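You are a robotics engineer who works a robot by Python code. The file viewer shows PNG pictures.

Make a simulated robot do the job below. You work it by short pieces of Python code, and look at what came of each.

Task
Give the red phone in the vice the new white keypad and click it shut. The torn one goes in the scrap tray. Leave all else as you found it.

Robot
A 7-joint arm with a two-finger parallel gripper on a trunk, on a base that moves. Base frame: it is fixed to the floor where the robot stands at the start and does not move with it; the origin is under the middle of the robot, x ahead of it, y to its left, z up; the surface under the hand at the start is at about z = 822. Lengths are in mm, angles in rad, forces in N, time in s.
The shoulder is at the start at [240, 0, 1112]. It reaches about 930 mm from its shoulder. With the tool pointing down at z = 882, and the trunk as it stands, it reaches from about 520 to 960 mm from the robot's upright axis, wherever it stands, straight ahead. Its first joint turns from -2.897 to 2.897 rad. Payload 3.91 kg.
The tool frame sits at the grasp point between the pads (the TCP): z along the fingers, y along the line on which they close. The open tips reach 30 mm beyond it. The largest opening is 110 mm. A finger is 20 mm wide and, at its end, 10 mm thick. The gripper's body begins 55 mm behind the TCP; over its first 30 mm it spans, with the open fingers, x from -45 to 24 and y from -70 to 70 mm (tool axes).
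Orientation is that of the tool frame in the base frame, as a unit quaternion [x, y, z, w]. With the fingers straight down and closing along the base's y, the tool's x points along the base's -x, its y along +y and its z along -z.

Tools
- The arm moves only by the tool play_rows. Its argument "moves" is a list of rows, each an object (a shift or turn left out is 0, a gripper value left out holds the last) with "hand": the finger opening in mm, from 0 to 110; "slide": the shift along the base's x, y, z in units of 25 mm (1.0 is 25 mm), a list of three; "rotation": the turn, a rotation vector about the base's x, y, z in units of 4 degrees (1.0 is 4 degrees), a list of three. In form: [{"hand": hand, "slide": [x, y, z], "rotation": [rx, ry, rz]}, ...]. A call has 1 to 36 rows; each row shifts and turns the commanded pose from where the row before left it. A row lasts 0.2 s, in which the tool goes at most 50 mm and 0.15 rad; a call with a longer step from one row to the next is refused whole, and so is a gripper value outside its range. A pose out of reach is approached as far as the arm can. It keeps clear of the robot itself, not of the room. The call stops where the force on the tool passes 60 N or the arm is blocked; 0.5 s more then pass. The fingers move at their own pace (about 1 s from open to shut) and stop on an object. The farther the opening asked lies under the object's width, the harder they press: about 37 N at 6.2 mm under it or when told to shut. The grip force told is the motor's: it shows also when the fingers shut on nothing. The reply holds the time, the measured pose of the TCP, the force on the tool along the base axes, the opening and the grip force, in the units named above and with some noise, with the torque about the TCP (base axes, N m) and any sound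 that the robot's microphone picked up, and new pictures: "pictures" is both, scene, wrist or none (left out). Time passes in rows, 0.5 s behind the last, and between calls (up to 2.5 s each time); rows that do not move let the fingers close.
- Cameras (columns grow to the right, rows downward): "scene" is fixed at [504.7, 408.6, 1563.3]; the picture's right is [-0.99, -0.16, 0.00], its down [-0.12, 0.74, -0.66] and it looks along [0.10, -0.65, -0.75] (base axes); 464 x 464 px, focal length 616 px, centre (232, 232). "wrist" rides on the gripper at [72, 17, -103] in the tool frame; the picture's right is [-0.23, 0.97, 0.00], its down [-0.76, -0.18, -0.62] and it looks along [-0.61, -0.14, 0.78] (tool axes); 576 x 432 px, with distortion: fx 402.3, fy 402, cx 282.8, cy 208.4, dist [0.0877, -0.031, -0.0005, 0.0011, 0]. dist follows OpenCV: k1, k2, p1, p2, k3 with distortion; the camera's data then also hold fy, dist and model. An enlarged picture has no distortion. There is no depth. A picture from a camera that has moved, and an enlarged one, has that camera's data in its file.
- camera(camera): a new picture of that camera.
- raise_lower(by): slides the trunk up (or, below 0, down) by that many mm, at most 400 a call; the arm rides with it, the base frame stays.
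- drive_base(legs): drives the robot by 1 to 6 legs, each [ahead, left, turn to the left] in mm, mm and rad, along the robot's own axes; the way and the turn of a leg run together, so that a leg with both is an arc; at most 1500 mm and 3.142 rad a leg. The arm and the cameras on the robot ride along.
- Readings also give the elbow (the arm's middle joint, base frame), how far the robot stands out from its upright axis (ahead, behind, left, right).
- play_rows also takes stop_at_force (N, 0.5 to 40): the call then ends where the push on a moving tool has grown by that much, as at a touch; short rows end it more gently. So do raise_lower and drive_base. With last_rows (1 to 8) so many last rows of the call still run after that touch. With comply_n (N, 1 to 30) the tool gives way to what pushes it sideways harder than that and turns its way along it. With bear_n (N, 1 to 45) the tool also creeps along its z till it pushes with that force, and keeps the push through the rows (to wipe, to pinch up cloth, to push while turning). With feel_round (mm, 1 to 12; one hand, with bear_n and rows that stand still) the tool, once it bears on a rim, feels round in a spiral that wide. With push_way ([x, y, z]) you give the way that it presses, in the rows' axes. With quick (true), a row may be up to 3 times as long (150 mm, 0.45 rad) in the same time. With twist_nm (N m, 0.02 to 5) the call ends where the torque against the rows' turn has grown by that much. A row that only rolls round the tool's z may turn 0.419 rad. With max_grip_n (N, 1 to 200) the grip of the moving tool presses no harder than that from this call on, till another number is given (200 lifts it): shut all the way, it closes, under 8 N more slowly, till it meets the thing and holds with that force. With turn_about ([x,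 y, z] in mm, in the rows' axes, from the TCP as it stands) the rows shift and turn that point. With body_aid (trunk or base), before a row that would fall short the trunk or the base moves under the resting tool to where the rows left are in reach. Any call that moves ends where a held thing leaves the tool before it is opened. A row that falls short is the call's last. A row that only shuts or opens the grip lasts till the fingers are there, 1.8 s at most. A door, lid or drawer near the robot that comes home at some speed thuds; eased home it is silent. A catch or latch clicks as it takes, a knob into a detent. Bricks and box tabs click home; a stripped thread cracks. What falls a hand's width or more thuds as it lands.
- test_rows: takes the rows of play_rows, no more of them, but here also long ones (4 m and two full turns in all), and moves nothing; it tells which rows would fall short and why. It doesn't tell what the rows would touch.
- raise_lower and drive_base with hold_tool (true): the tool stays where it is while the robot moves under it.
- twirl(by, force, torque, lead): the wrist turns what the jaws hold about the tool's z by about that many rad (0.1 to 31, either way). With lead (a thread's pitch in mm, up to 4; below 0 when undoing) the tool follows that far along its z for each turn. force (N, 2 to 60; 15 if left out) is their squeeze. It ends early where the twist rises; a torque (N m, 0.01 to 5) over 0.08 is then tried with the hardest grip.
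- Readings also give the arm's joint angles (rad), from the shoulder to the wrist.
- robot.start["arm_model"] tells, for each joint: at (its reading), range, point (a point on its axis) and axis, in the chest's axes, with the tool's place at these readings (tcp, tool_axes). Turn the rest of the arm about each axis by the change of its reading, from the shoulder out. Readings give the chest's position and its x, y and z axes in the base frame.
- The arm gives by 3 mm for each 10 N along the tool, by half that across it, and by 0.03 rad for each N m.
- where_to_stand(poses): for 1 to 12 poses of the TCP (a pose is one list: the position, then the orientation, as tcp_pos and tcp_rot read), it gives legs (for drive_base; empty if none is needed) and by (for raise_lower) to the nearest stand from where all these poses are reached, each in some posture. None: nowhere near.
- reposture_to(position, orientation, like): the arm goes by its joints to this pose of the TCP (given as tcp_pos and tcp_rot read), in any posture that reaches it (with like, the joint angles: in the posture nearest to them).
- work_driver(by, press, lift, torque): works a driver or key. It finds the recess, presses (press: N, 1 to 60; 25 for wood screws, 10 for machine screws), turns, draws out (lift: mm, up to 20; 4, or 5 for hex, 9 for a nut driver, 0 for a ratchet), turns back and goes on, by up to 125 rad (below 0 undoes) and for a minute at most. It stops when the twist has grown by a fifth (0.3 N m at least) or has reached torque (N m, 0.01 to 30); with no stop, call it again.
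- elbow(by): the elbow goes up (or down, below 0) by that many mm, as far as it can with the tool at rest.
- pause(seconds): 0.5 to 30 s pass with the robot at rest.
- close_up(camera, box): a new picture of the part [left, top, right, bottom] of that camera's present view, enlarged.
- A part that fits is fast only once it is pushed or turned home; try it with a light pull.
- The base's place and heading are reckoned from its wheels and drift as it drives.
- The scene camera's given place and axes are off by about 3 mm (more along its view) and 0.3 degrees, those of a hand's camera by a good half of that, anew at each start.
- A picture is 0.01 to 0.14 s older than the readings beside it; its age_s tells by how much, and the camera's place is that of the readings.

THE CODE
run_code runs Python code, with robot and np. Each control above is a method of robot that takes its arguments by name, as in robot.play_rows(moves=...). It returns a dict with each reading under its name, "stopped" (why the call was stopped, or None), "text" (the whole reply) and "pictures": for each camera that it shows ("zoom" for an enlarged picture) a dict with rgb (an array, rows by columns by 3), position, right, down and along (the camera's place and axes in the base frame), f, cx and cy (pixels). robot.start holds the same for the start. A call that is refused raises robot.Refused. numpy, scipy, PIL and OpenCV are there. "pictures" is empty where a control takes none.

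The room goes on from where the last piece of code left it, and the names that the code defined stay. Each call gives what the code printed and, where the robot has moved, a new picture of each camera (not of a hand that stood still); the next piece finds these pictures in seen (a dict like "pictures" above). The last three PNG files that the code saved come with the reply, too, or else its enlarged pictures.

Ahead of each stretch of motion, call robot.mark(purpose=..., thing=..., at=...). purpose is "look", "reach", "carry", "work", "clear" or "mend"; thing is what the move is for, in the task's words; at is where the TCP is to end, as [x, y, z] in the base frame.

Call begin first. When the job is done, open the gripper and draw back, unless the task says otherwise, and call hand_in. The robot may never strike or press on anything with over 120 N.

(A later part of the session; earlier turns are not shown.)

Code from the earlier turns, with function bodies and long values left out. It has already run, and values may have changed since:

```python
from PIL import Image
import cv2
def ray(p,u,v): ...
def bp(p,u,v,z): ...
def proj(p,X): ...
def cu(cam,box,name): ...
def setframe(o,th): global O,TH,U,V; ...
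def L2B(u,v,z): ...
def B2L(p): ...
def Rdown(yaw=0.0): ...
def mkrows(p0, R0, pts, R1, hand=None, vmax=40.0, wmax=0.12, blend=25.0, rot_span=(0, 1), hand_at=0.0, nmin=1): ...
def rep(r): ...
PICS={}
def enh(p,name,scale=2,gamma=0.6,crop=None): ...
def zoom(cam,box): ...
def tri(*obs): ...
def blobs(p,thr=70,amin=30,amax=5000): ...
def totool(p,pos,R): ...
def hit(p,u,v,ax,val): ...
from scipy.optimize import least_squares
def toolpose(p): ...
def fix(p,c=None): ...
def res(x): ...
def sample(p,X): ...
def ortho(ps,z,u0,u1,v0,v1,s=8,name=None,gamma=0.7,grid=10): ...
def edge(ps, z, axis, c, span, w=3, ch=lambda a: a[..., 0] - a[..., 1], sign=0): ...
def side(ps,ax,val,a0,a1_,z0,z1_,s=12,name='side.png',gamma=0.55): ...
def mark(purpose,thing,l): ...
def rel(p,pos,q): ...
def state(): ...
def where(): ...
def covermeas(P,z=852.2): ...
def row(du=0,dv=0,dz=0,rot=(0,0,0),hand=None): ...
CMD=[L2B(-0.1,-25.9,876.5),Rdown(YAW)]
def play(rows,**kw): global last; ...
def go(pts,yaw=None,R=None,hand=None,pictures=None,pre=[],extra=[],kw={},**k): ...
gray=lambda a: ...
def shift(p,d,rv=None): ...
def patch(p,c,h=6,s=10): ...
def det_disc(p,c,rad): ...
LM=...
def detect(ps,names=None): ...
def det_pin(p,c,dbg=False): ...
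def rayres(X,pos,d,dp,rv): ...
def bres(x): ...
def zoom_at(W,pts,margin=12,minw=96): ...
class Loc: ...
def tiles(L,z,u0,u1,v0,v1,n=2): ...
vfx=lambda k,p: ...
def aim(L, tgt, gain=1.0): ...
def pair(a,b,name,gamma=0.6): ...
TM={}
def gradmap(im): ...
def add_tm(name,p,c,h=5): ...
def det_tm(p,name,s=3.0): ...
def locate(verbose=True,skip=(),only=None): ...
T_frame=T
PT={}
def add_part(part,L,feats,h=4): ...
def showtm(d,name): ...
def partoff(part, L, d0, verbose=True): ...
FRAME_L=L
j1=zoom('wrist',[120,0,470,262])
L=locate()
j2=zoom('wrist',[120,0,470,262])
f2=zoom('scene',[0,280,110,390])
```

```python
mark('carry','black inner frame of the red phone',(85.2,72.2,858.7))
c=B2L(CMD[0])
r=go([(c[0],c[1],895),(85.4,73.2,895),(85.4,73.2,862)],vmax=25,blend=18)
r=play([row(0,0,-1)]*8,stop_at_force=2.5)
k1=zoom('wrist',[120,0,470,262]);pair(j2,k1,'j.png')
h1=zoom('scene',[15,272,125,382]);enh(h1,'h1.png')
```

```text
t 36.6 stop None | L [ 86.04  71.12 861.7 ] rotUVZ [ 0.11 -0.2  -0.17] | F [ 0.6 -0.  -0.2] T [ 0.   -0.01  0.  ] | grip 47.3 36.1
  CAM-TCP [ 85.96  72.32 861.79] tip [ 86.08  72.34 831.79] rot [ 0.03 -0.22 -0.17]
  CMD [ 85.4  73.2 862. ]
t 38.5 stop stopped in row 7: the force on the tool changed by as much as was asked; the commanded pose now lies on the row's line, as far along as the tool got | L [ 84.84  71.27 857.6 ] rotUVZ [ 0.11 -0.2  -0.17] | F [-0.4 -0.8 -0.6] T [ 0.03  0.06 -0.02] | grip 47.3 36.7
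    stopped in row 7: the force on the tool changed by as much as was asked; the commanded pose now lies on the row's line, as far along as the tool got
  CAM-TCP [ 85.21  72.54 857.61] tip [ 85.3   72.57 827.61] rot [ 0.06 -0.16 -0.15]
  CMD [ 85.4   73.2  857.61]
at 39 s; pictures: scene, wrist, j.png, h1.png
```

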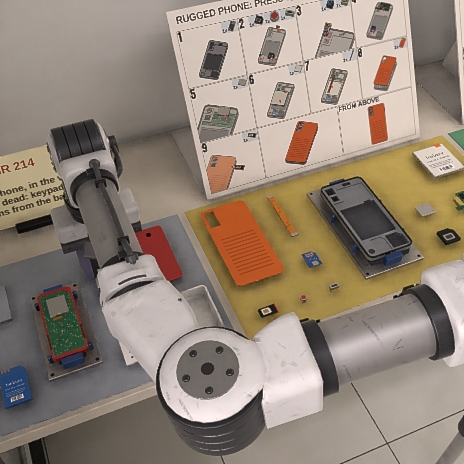

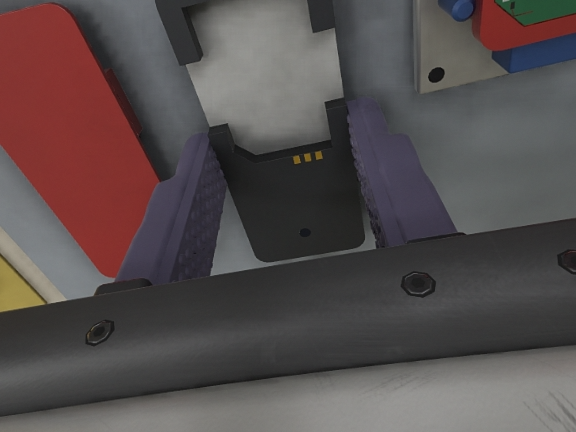

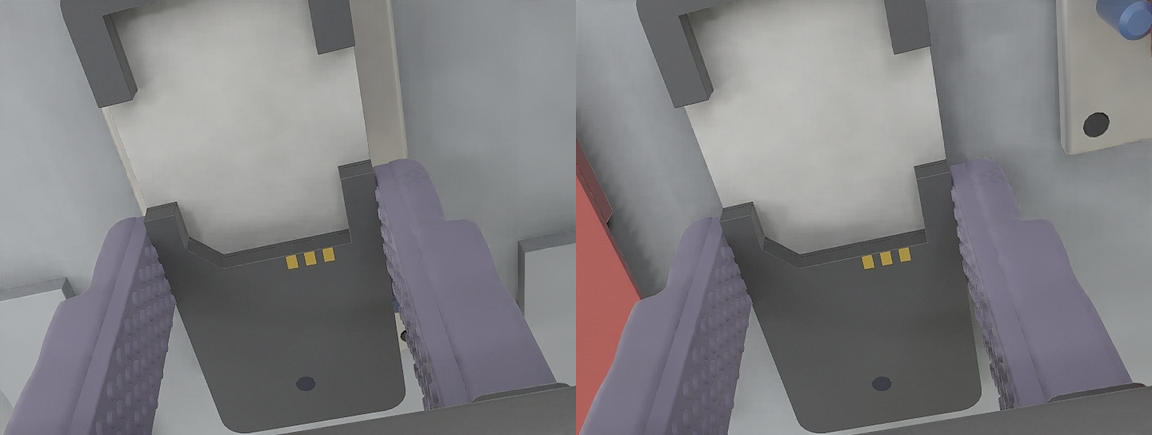

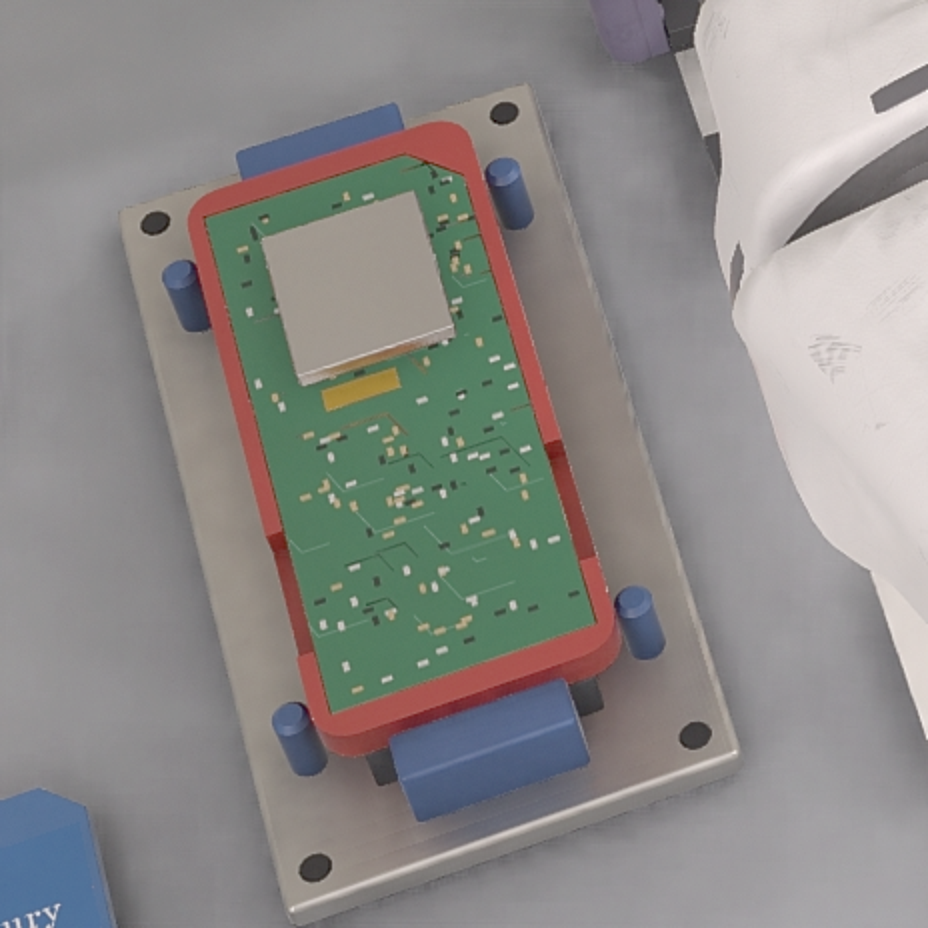

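```python
FRAME_REST=B2L(CMD[0]).copy(); PICS['frame_rest']=robot.camera(camera='wrist')['pictures']['wrist']
hs=blobs(h1,45,80,260);print(hs)
S4=np.array([31.35,62.8,825.82]);LM['S4']=(S4,2.5)
pts={'S1':(695/2,735/2),'S2':(315/2,867/2),'S3':(155/2,223/2),'S4':(504/2,113/2)}
for n in pts:
    j=np.argmin(np.linalg.norm(hs[:,:2]-pts[n],axis=1));pts[n]=hs[j,:2]
f=lambda P:np.r_[P[:3]/3,P[3:]/0.3,np.concatenate([(proj(shift(h1,P[:3],P[3:]),L2B(*LM[n][0]))[0]-pts[n])/0.3 for n in pts])]
s=least_squares(f,np.zeros(6));SP=s.x;print(SP,f(SP).round(1))
sfx=lambda p:shift(p,SP[:3],SP[3:])
h5=zoom('scene',[22,278,100,356]);h6=zoom('scene',[26,305,104,383])
i1_=ortho([sfx(h5),sfx(h6)],842.6,-32,32,-68,60,s=7.5,grid=5);i2_=ortho([sfx(h5),sfx(h6)],845.8,-32,32,-68,60,s=7.5,grid=5)
Image.fromarray(np.concatenate([i1_,i2_],1)).save('o1.png')
enh(h5,'h5.png')
k5=zoom('wrist',[420,0,576,117]);enh(k5,'k5.png')
```

```text
[[252.036  56.708 125.   ]
 [357.217  75.707  92.   ]
 [411.634 109.03  232.   ]
 [ 77.756 111.68  133.   ]
 [279.016 231.167 192.   ]
 [141.201 278.361 201.   ]
 [347.664 367.822 171.   ]
 [157.897 434.059 179.   ]]
[-2.303  0.002  3.755 -0.256  0.128 -0.522] [-0.8  0.   1.3 -0.9  0.4 -1.7  0.2 -0.6 -0.8  0.3 -0.1  0.4  0.8 -0.1]
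at 39 s; pictures: o1.png, h5.png, k5.png
```

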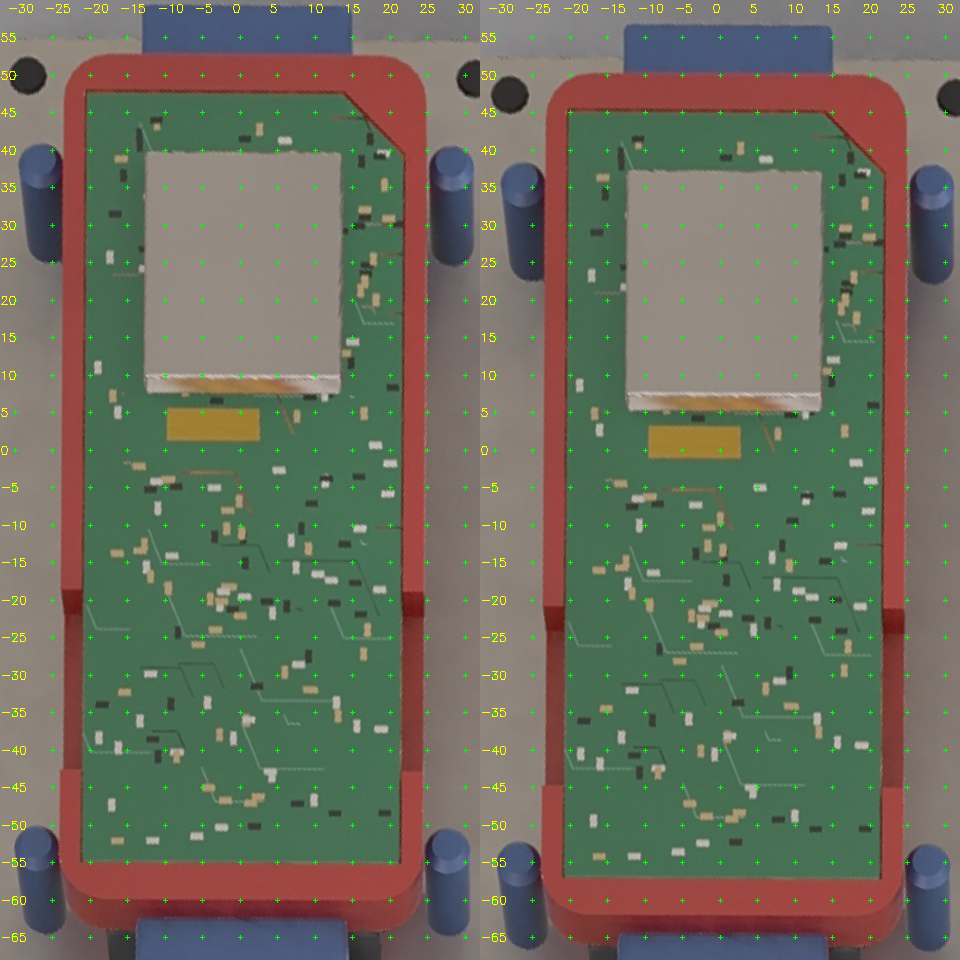

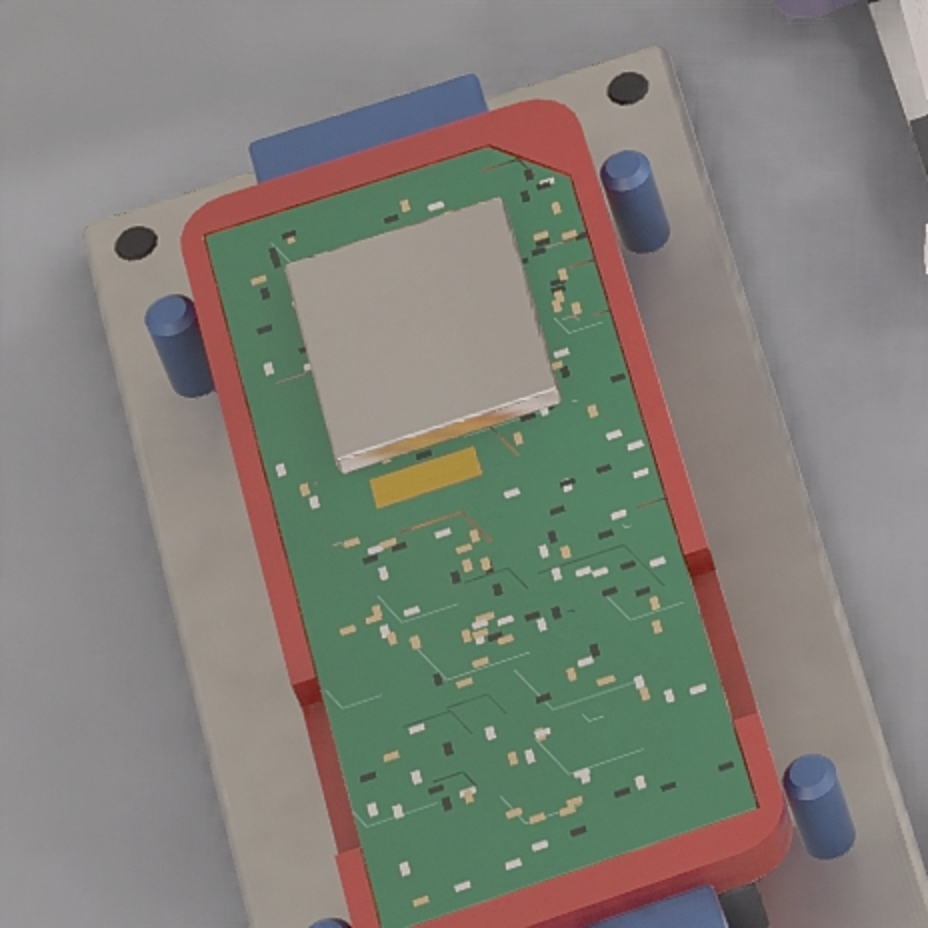

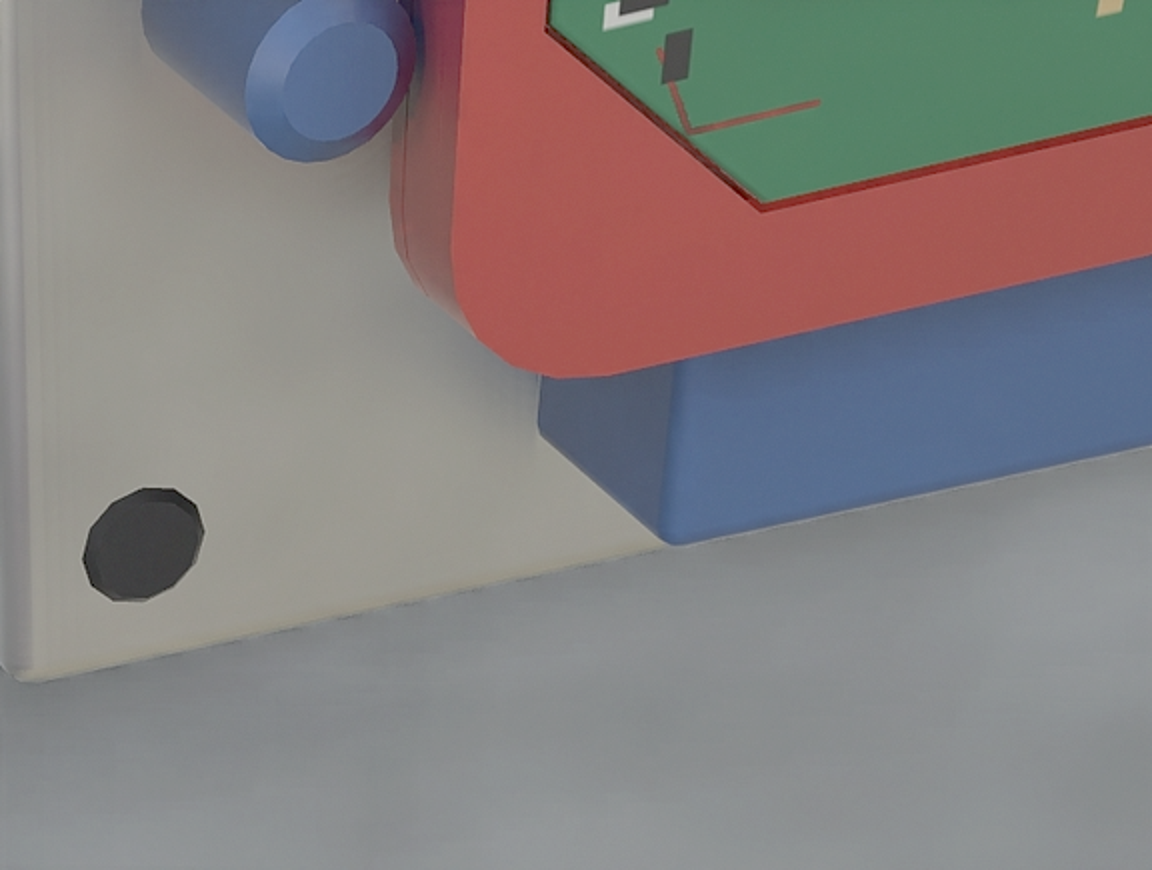

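```python
L=locate(skip=('Anr','Cnl'),only=('S4',));FRAME_REST_L=L
mark('clear','black inner frame of the red phone',(85.4,73.2,878))
r=play([row(hand=57),row(0,0,5),row(0,0,15)],pictures='wrist')
PICS['frame_left']=r['pictures']['wrist']
mark('reach','circuit board of the red phone',(0.3,17.5,873))
r=go([(85.4,73.2,893),(0.9,18.8,893),(0.9,18.8,882)],hand=36,hand_at=0.1,vmax=28,blend=16)
L=locate(skip=('Anr','K00'))
T=tiles(L,843,-28,28,-20,65,2);T_board=T
_=ortho(T,842.6,-36,36,-30,70,s=9,name='o1.png',grid=5,gamma=0.6)
```

```text
LOC {'S4': 0.01} corr [0.71 0.72 0.11] 
      tcp [ 85.92  73.25 857.72] tip [ 86.01  73.29 827.72] rot [ 0.07 -0.17 -0.15] | tcp-cmd [0.52 0.05 0.11]
t 40.0 stop None | L [ 84.41  72.48 878.4 ] rotUVZ [ 0.11 -0.2  -0.17] | F [-0.4  0.1  1.1] T [ 0.    0.04 -0.02] | grip 57.4 0.0
  CAM-TCP [ 85.12  73.76 877.56] tip [ 85.24  73.85 847.56] rot [ 0.16 -0.23 -0.12]
  CMD [ 85.4   73.2  877.61]
t 41.7 stop None | L [ -0.52  17.33 881.9 ] rotUVZ [ 0.11 -0.2  -0.17] | F [-0.3 -0.1  0.3] T [-0.01 -0.03 -0.01] | grip 36.3 0.1
  CAM-TCP [  0.79  17.86 881.14] tip [  0.91  17.9  851.14] rot [ 0.07 -0.24 -0.12]
  CMD [  0.9  18.8 882. ]
  LOC {'S4': 0.01, 'Dnl': 0.01} corr [-0.23 -0.54  0.92] 
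      tcp [  0.55  17.32 882.07] tip [  0.68  17.36 852.07] rot [ 0.07 -0.24 -0.12] | tcp-cmd [-0.35 -1.48  0.07]
at 42 s; pictures: scene, wrist, o1.png
```

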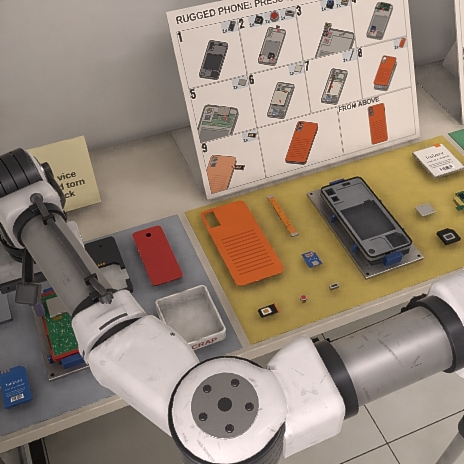

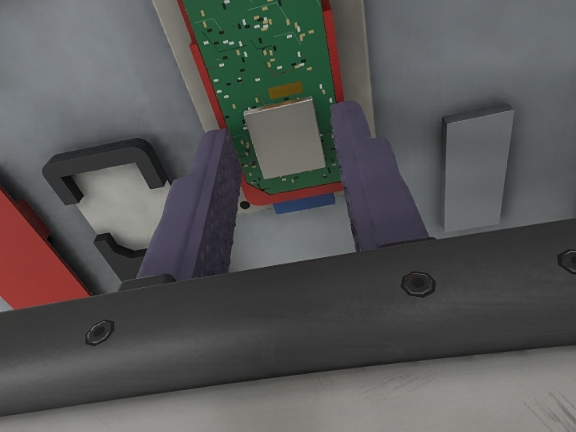

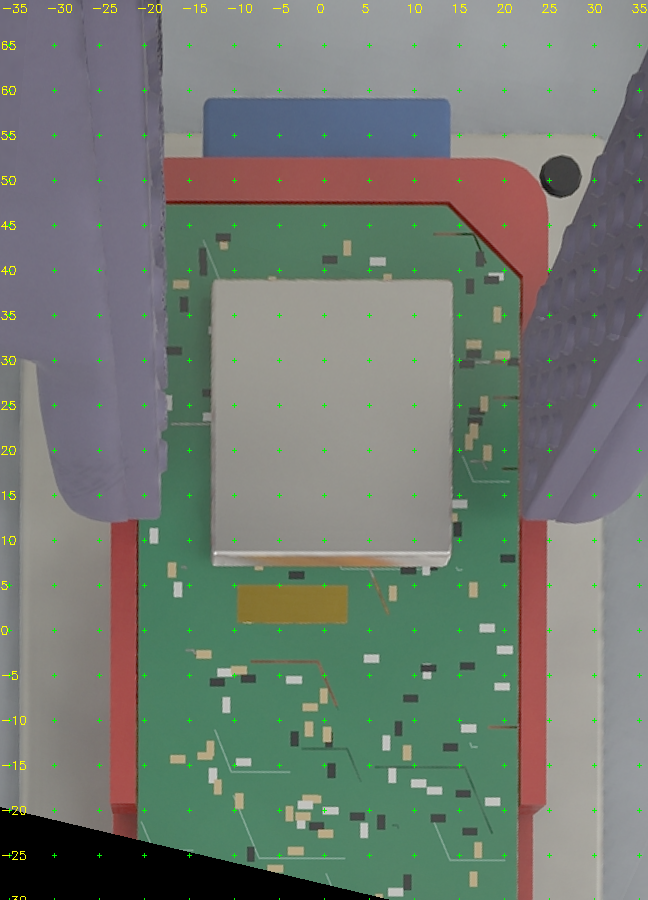

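```python
l=edge(T,842.6,0,-23.7,[-15,-5,5],1.2,sign=1)[:,1];rr=edge(T,842.6,0,24.5,[-15,-5,5],1.2,sign=-1)[:,1];print(l,rr,rr-l,edge(T,842.6,1,52.5,[-15,0,10],1.2,sign=-1)[:,1])
l=edge(T_frame,850.8,0,-23.7,[-10,0,10],1.2,ch=gray,sign=-1)[:,1];rr=edge(T_frame,850.8,0,24.5,[-10,0,10],1.2,ch=gray,sign=1)[:,1];print(l,rr,rr-l)
new=dict(Jfr=(14,61,839.6),Jfl=(-12.5,61.5,839.6),Dnr=(-65,38.2,827.5),Dfl=(-89.5,103,827.5),Fa=(104,37,835.5),Fb=(67,36,835.5))
for n,c in new.items(): add_tm(n,L.zoom([c],minw=120),c,h=3.5 if n[0]=='J' else 4.5)
add_part('board',L,dict(a=(-1,-20,842.4),b=(-10,-5,842.4),c=(14,-6,842.4),d=(3,43,842.4)),h=3.5)
showtm([TM[n] for n in new]+list(PT['board'].values()),'tm.png')
r=go([aim(L,(0.35,17.5,873.2),0.9)],vmax=3,kw=dict(stop_at_force=3))
SK=('Anr','K00','K02','K20','K22')
L=locate(skip=SK);_=partoff('board',L,(0,0,0))
```

```text
[-23.75 -23.75 -23.7 ] [24.7  24.75 24.75] [48.45 48.5  48.45] [52.5  52.5  52.45]
[-23.75 -23.75 -23.7 ] [24.6  24.65 24.7 ] [48.35 48.4  48.4 ]
t 43.2 stop stopped in row 5: the force on the tool changed by as much as was asked; the commanded pose now lies on the row's line, as far along as the tool got | L [  1.09  17.28 875.3 ] rotUVZ [ 0.11 -0.2  -0.17] | F [-0.2 -0.8  0.6] T [-0.02 -0.02  0.01] | grip 36.3 0.0
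    stopped in row 5: the force on the tool changed by as much as was asked; the commanded pose now lies on the row's line, as far along as the tool got
  CAM-TCP [  1.    17.1  875.12] tip [  1.05  17.15 845.12] rot [ 0.09 -0.1  -0.05]
  CMD [  0.55  18.8  875.21]
  LOC {'Dnl': 0.03, 'Jfr': 0.04, 'Jfl': 0.02, 'Dnr': 0.08, 'Fa': 0.04, 'Fb': 0.02} corr [-0.85  0.73  0.05] 
      tcp [  0.15  17.83 875.17] tip [  0.2   17.87 845.17] rot [ 0.09 -0.09 -0.08] | tcp-cmd [-0.4  -0.97 -0.04]
  PART board [('a', [0.08, -0.03], 0.99), ('b', [0.07, -0.02], 0.99), ('c', [0.09, -0.01], 0.99), ('d', [0.05, 0.02], 0.98)]
at 43 s; pictures: scene, wrist, tm.png
```

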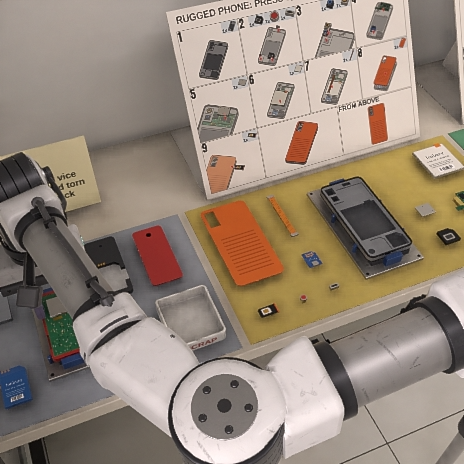

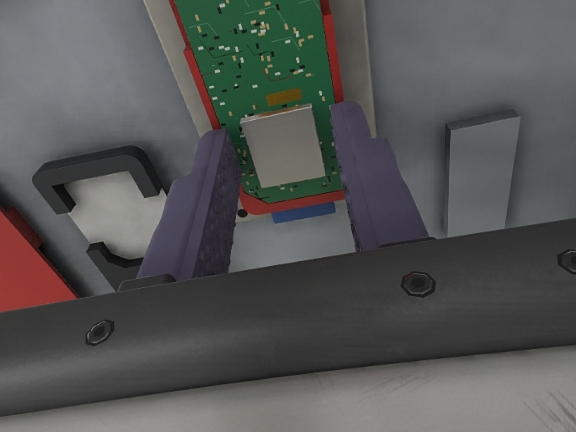

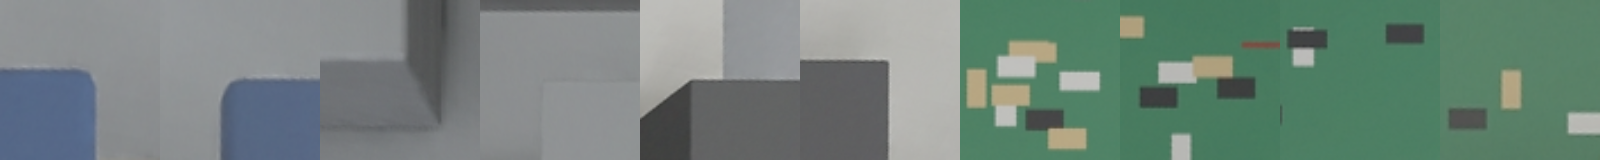

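```python
r=play([row(0,0,-0.5)]*2+[row()]*3)
L=locate(skip=SK)
m1=zoom('wrist',[185,95,281,167]);m2=zoom('wrist',[295,70,391,142]);pair(m1,m2,'j.png')
```

```text
t 44.3 stop None | L [  1.09  17.28 875.2 ] rotUVZ [ 0.06 -0.1  -0.17] | F [ 0.9 -0.1  2.2] T [0.   0.02 0.06] | grip 36.2 0.0
    mean force: [0.5, 0.02, 2.27]
  CAM-TCP [  1.02  17.08 875.03] tip [  1.06  17.13 845.03] rot [ 0.1  -0.06 -0.05]
  CMD [  0.55  18.8  874.21]
  LOC {'Dnl': 0.03, 'Jfr': 0.04, 'Jfl': 0.03, 'Dnr': 0.08, 'Fa': 0.04, 'Fb': 0.01} corr [-0.87  0.76  0.04] 
      tcp [  0.16  17.84 875.08] tip [  0.19  17.9  845.08] rot [ 0.11 -0.06 -0.08] | tcp-cmd [-0.39 -0.96  0.87]
at 44 s; pictures: scene, wrist, j.png
```

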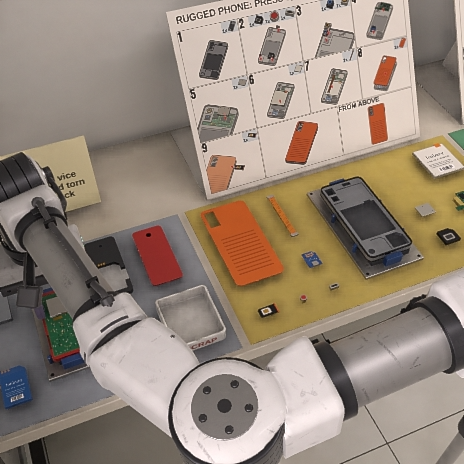

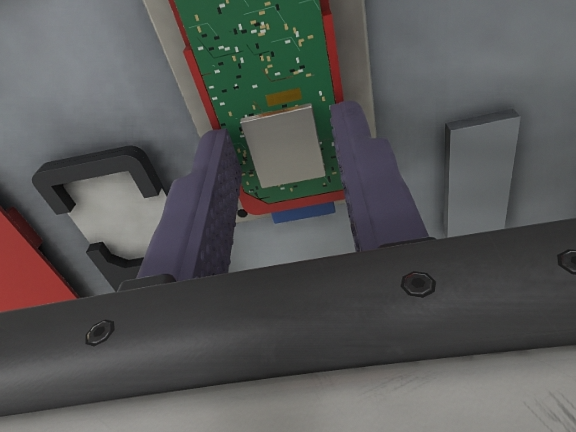

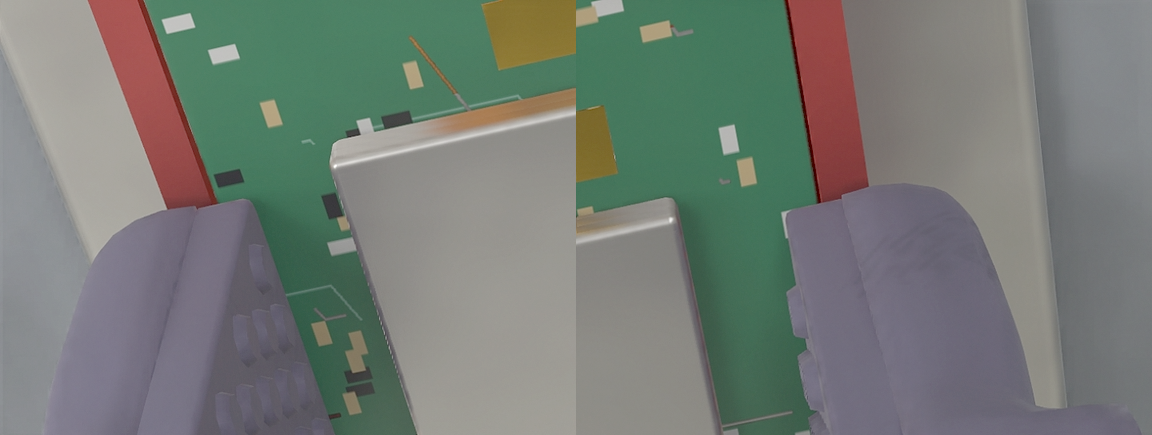

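```python
a=B2L(bp(L.fx(m1),250,199,842.6));b=B2L(bp(L.fx(m2),210,210.5,842.6));print(a,b,a-b,(a+b)/2)
T=tiles(L,843,-28,28,-20,65,2)
l=edge(T,842.6,0,-23.7,[-15,-5,3],1.2,sign=1)[:,1];rr=edge(T,842.6,0,24.5,[-15,-5,3],1.2,sign=-1)[:,1];print(l,rr,rr-l)
l=edge([L.fx(m2)],842.6,0,-23.7,[0,3],1.2,sign=1)[:,1];rr=edge([L.fx(m1)],842.6,0,24.5,[0,3],1.2,sign=-1)[:,1];print(l,rr,rr-l)
l=edge([L.fx(m2)],842.6,0,-23.7,[0,3],1.2,sign=-1,ch=gray)[:,1];rr=edge([L.fx(m1)],842.6,0,24.5,[0,3],1.2,sign=1,ch=gray)[:,1];print(l,rr,rr-l)
print(B2L(L.W['position']))
# can's near-left vertical edge and near-right vertical edge
print(B2L(bp(L.fx(m1),337,141,842.6)),B2L(bp(L.fx(m1),335,167,842.6)),B2L(bp(L.fx(m2),96,198,842.6)),B2L(bp(L.fx(m2),96,218,842.6)))
```

```text
[ 19.702   9.55  842.6  ] [-18.646   9.537 842.6  ] [38.348  0.013  0.   ] [  0.528   9.543 842.6  ]
[-23.7  -23.65 -23.65] [24.8  24.8  24.85] [48.5  48.45 48.5 ]
[-23.65 -23.65] [24.85 24.85] [48.5 48.5]
[-23.65 -23.65] [24.85 24.85] [48.5 48.5]
[-16.301 -54.008 977.255]
[ 13.375   7.079 842.6  ] [ 13.998   8.698 842.6  ] [-12.267   7.214 842.6  ] [-12.031   8.444 842.6  ]
at 44 s; pictures: 290_zoom.png, 291_zoom.png
```

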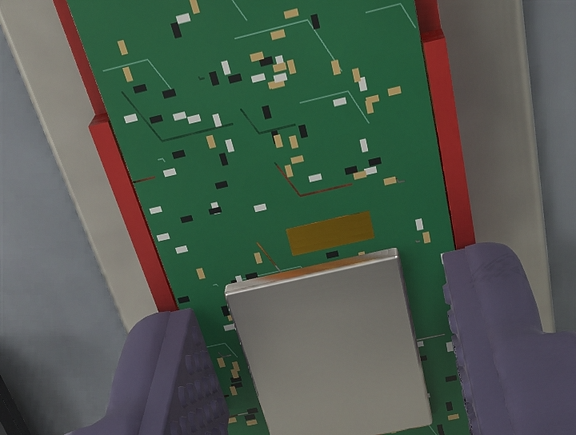

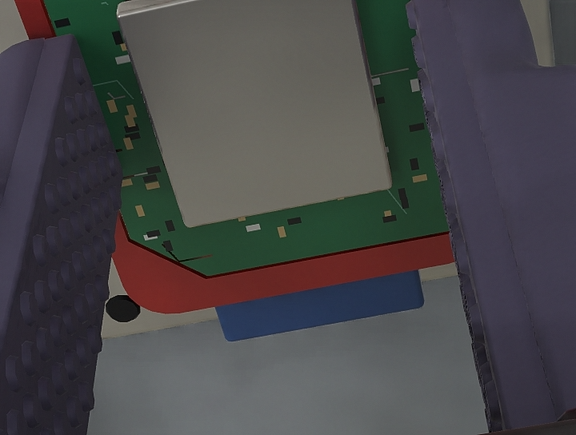

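```python
r=play([row(0,0,1.2),row(hand=0),row(),row()],max_grip_n=25)
L=locate(skip=SK);BOARD_L=L;BOARD_CMD=B2L(CMD[0]).copy();_=partoff('board',L,(0,0,0))
j1=zoom('wrist',[120,0,470,262])
mark('work','circuit board of the red phone',tuple(L.tcp+[0,0,12]))
r=play([row(0,0,2)]*6,stop_at_force=15)
L=locate(skip=SK);_=partoff('board',L,L.tcp-BOARD_L.tcp)
j2=zoom('wrist',[120,0,470,262]);pair(j1,j2,'j.png')
f2=zoom('scene',[0,280,110,390]);enh(f2,'f2.png')
```

```text
t 46.2 stop None | L [ -1.13  18.05 876.1 ] rotUVZ [-0.09 -0.31 -0.17] | F [-0.1 -0.1 -0.3] T [ 0.03 -0.01  0.02] | grip 24.8 21.7
    mean force: [-0.56, 0.15, 0.05]
  CAM-TCP [ -0.35  18.49 875.85] tip [ -0.26  18.49 845.85] rot [ 0.01 -0.18 -0.08]
  CMD [  0.55  18.8  875.41]
  LOC {'Dnl': 0.03, 'Jfr': 0.04, 'Dnr': 0.03, 'Fa': 0.06, 'Fb': 0.03} corr [ 0.27 -0.36  0.29] 
      tcp [ -0.08  18.13 876.15] tip [  0.01  18.13 846.15] rot [ 0.01 -0.18 -0.1 ] | tcp-cmd [-0.63 -0.67  0.74]
  PART board [('a', [-0.19, 0.12], 0.99), ('b', [-0.21, 0.12], 1.0), ('c', [-0.19, 0.16], 0.98), ('d', [-0.26, 0.16], 0.98)]
t 47.7 stop None | L [ -0.2   18.42 886.4 ] rotUVZ [-0.04 -0.16 -0.17] | F [-0.4  0.8  0.4] T [ 0.   -0.01  0.03] | grip 24.8 21.6
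  CAM-TCP [  0.7   17.96 887.49] tip [  0.89  17.96 857.49] rot [-0.   -0.37 -0.21]
  CMD [  0.55  18.8  887.41]
  LOC {'Dnl': 0.08, 'Jfr': 0.07, 'Dnr': 0.06, 'Fa': 0.05, 'Fb': 0.01} corr [-1.31  0.08  0.34] 
      tcp [ -0.61  18.04 887.83] tip [ -0.42  18.03 857.83] rot [-0.   -0.35 -0.2 ] | tcp-cmd [-1.16 -0.76  0.42]
  PART board [('a', [-0.75, 0.04], 0.99), ('b', [-0.74, 0.04], 0.97), ('c', [-0.71, 0.07], 0.98), ('d', [-0.69, 0.08], 0.98)]
at 48 s; pictures: scene, wrist, j.png, f2.png
```

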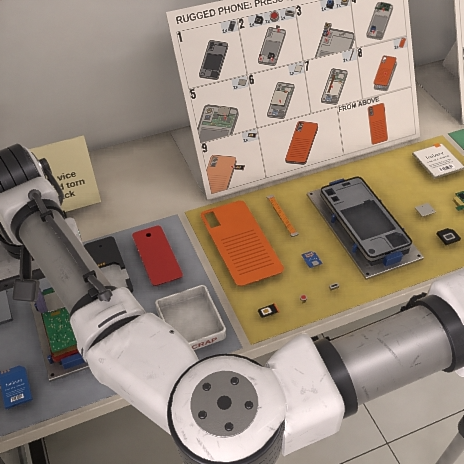

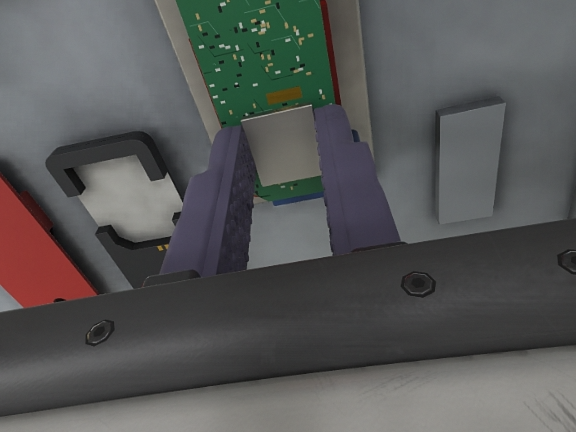

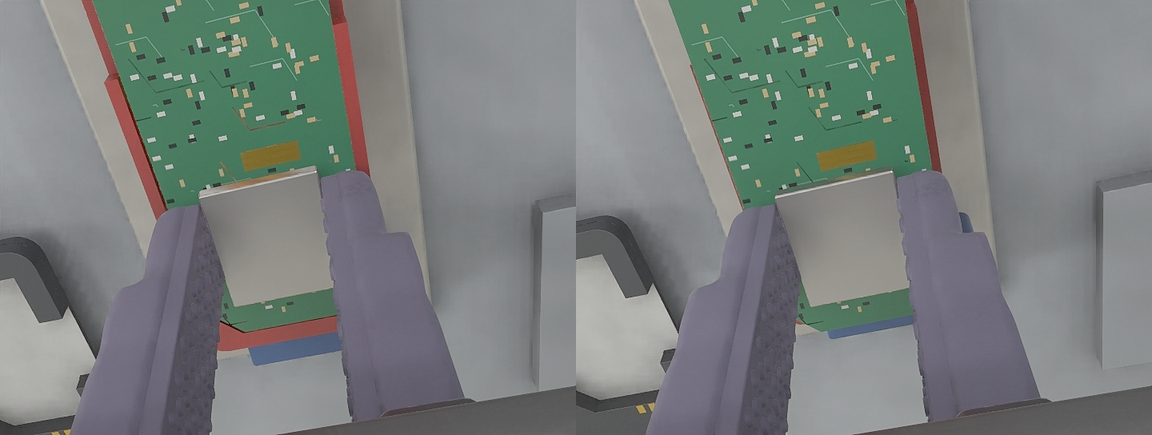

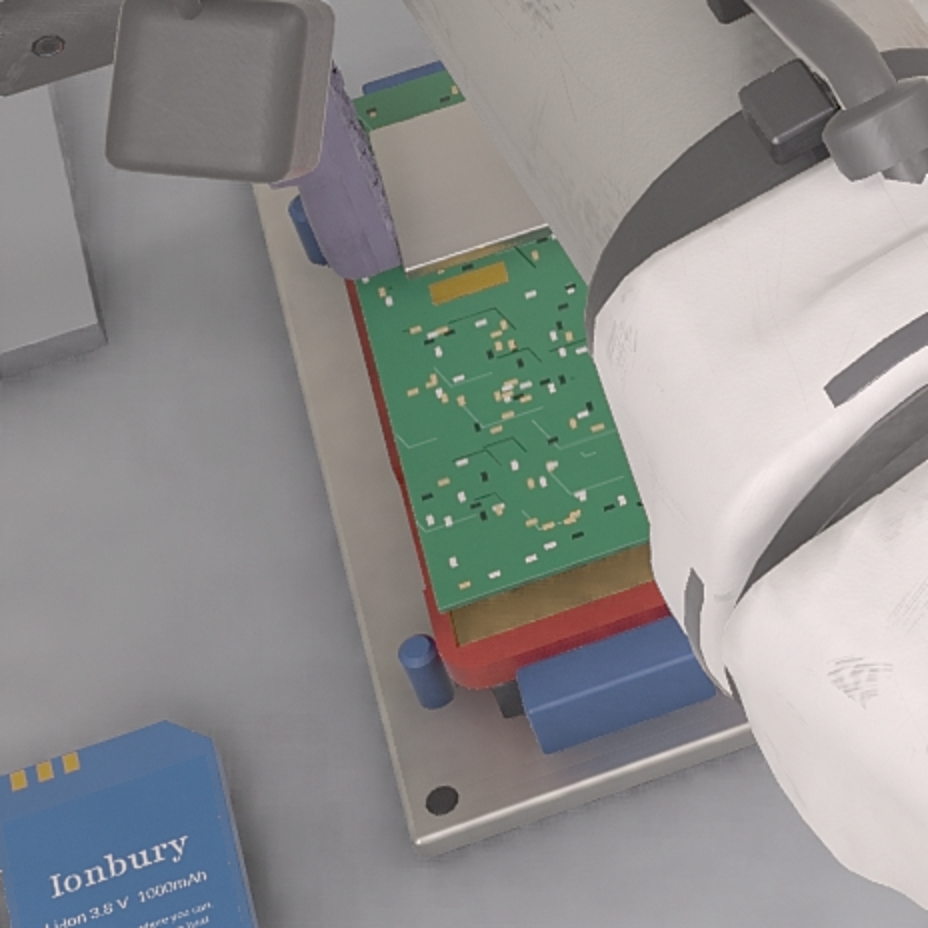

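```python
mark('carry','circuit board of the red phone',(-77.3,86,861))
c=B2L(CMD[0])
r=go([(c[0],c[1],894),(-76.8,87,894),(-76.8,87,866)],vmax=22,blend=18)
r=play([row(0,0,-1.2)]*8,stop_at_force=2.5)
k1=zoom('wrist',[120,0,470,262]);pair(j2,k1,'j.png')
h1=zoom('scene',[0,262,125,387]);enh(h1,'h1.png')
```

```text
t 49.7 stop None | L [-77.02  86.37 867.  ] rotUVZ [-0.04 -0.16 -0.17] | F [ 0.5  0.3 -0.1] T [0.01 0.04 0.  ] | grip 24.8 21.9
  CAM-TCP [-75.96  86.53 864.61] tip [-75.86  86.56 834.61] rot [ 0.06 -0.19 -0.17]
  CMD [-76.8  87.  866. ]
t 51.3 stop stopped in row 6: the force on the tool changed by as much as was asked; the commanded pose now lies on the row's line, as far along as the tool got | L [-77.53  85.16 862.  ] rotUVZ [-0.09 -0.31 -0.17] | F [-0.7  0.2  0.5] T [ 0.   -0.01  0.04] | grip 24.8 21.3
    stopped in row 6: the force on the tool changed by as much as was asked; the commanded pose now lies on the row's line, as far along as the tool got
  CAM-TCP [-76.32  86.58 860.53] tip [-76.19  86.61 830.53] rot [ 0.06 -0.24 -0.16]
  CMD [-76.8   87.   861.27]
at 51 s; pictures: scene, wrist, j.png, h1.png
```

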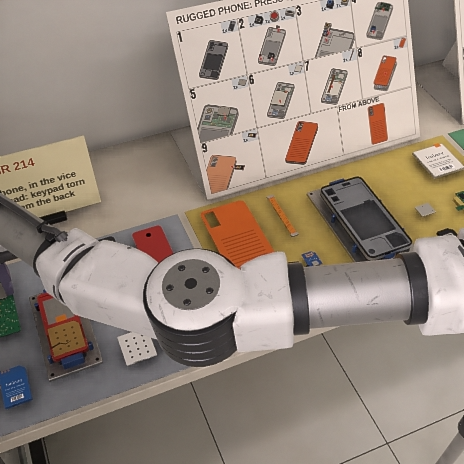

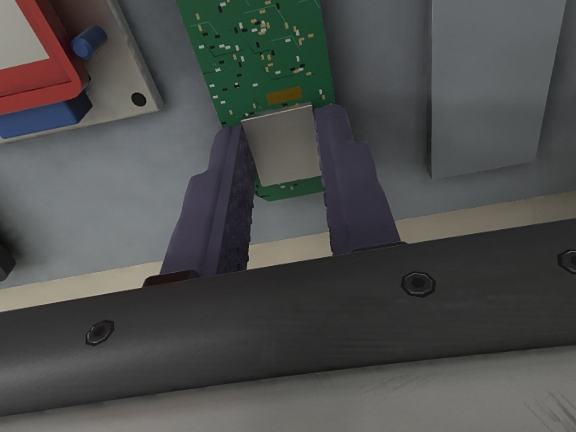

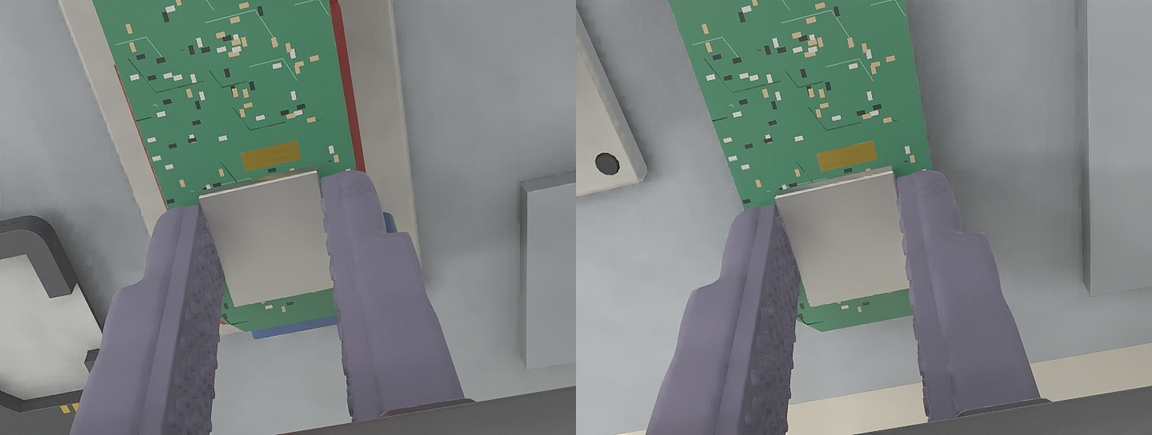

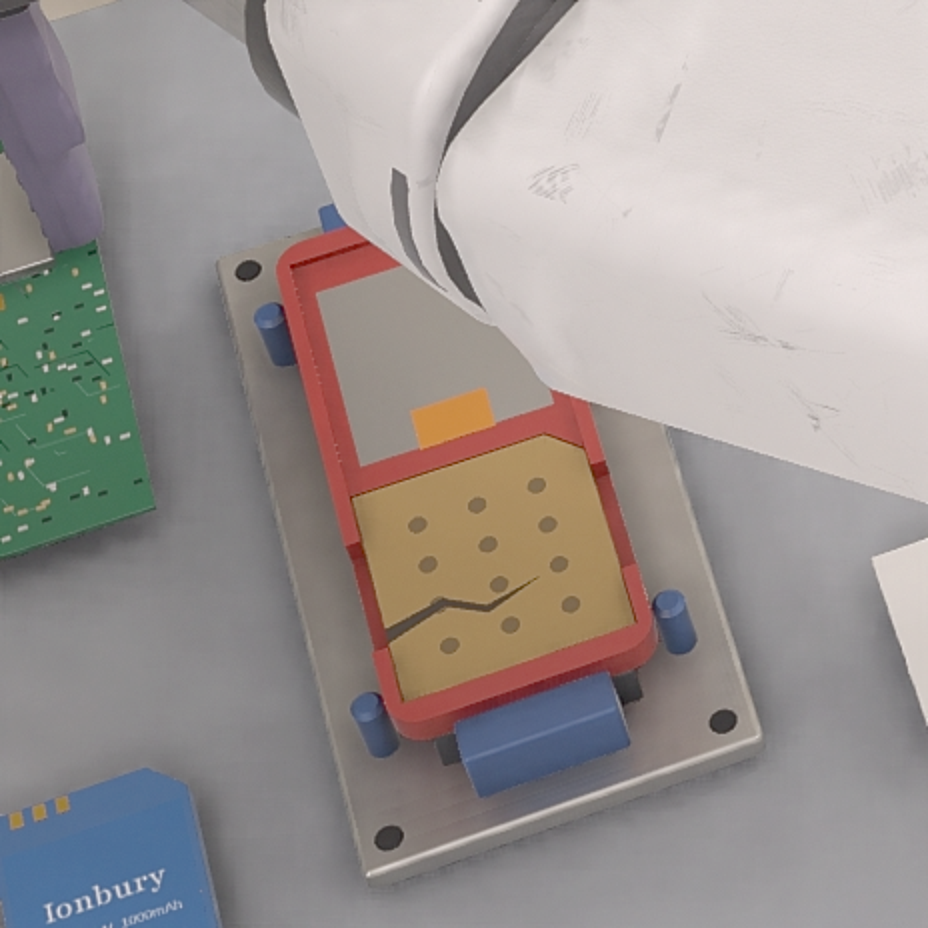

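```python
BOARD_REST=B2L(CMD[0]).copy()
L=locate(only=('S3',));BOARD_REST_L=L;_=partoff('board',L,L.tcp-BOARD_L.tcp)
mark('clear','circuit board of the red phone',(-76.8,87,881))
r=play([row(hand=35),row(0,0,5),row(0,0,15)],pictures='wrist')
PICS['board_left']=r['pictures']['wrist']
mark('reach','torn keypad',(0.2,-31,870.5))
r=go([(-76.8,87,894),(0.4,-29.8,894),(0.4,-29.8,880)],hand=52,hand_at=0.1,vmax=30,blend=16)
SKD=('Anr','Dnl','Dnr','Dfl')
L=locate(skip=SKD)
T=tiles(L,842,-28,28,-62,10,3);T_kp=T
_=ortho(T,841.2,-32,32,-68,15,s=11,name='o1.png',grid=5,gamma=0.6)
n1=zoom('wrist',[150,0,430,210]);enh(n1,'n1.png')
```

```text
LOC {'S3': 0.01} corr [-0.42  1.28  0.08] 
      tcp [-76.74  87.86 860.62] tip [-76.62  87.89 830.62] rot [ 0.07 -0.24 -0.16] | tcp-cmd [ 0.06  0.86 -0.65]
  PART board [('a', [-76.91, 69.93], 0.99), ('b', [-76.91, 69.95], 0.97), ('c', [-76.88, 69.95], 0.99), ('d', [-76.87, 69.98], 0.97)]
t 52.8 stop None | L [-76.43  85.42 881.4 ] rotUVZ [-0.09 -0.31 -0.17] | F [0.5 0.  0.1] T [ 0.04  0.   -0.02] | grip 35.1 0.1
  CAM-TCP [-76.46  85.82 879.63] tip [-76.33  85.81 849.63] rot [-0.02 -0.25 -0.15]
  CMD [-76.8   87.   881.27]
t 55.0 stop None | L [ -1.33 -29.92 878.6 ] rotUVZ [-0.09 -0.31 -0.17] | F [ 0.4 -0.3  0.1] T [-0.01  0.01  0.02] | grip 51.9 0.1
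  CAM-TCP [  0.35 -30.98 879.73] tip [  0.49 -30.95 849.73] rot [ 0.05 -0.27 -0.19]
  CMD [  0.4 -29.8 880. ]
  LOC {'S1': 0.02, 'P1': 0.05, 'K00': 0.03, 'K02': 0.02, 'K20': 0.04, 'Cnl': 0.71} corr [-0.75  0.92 -1.49] 
      tcp [ -0.4  -30.06 878.24] tip [ -0.26 -30.04 848.24] rot [ 0.07 -0.28 -0.19] | tcp-cmd [-0.8  -0.26 -1.76]
at 55 s; pictures: scene, wrist, o1.png, n1.png
```

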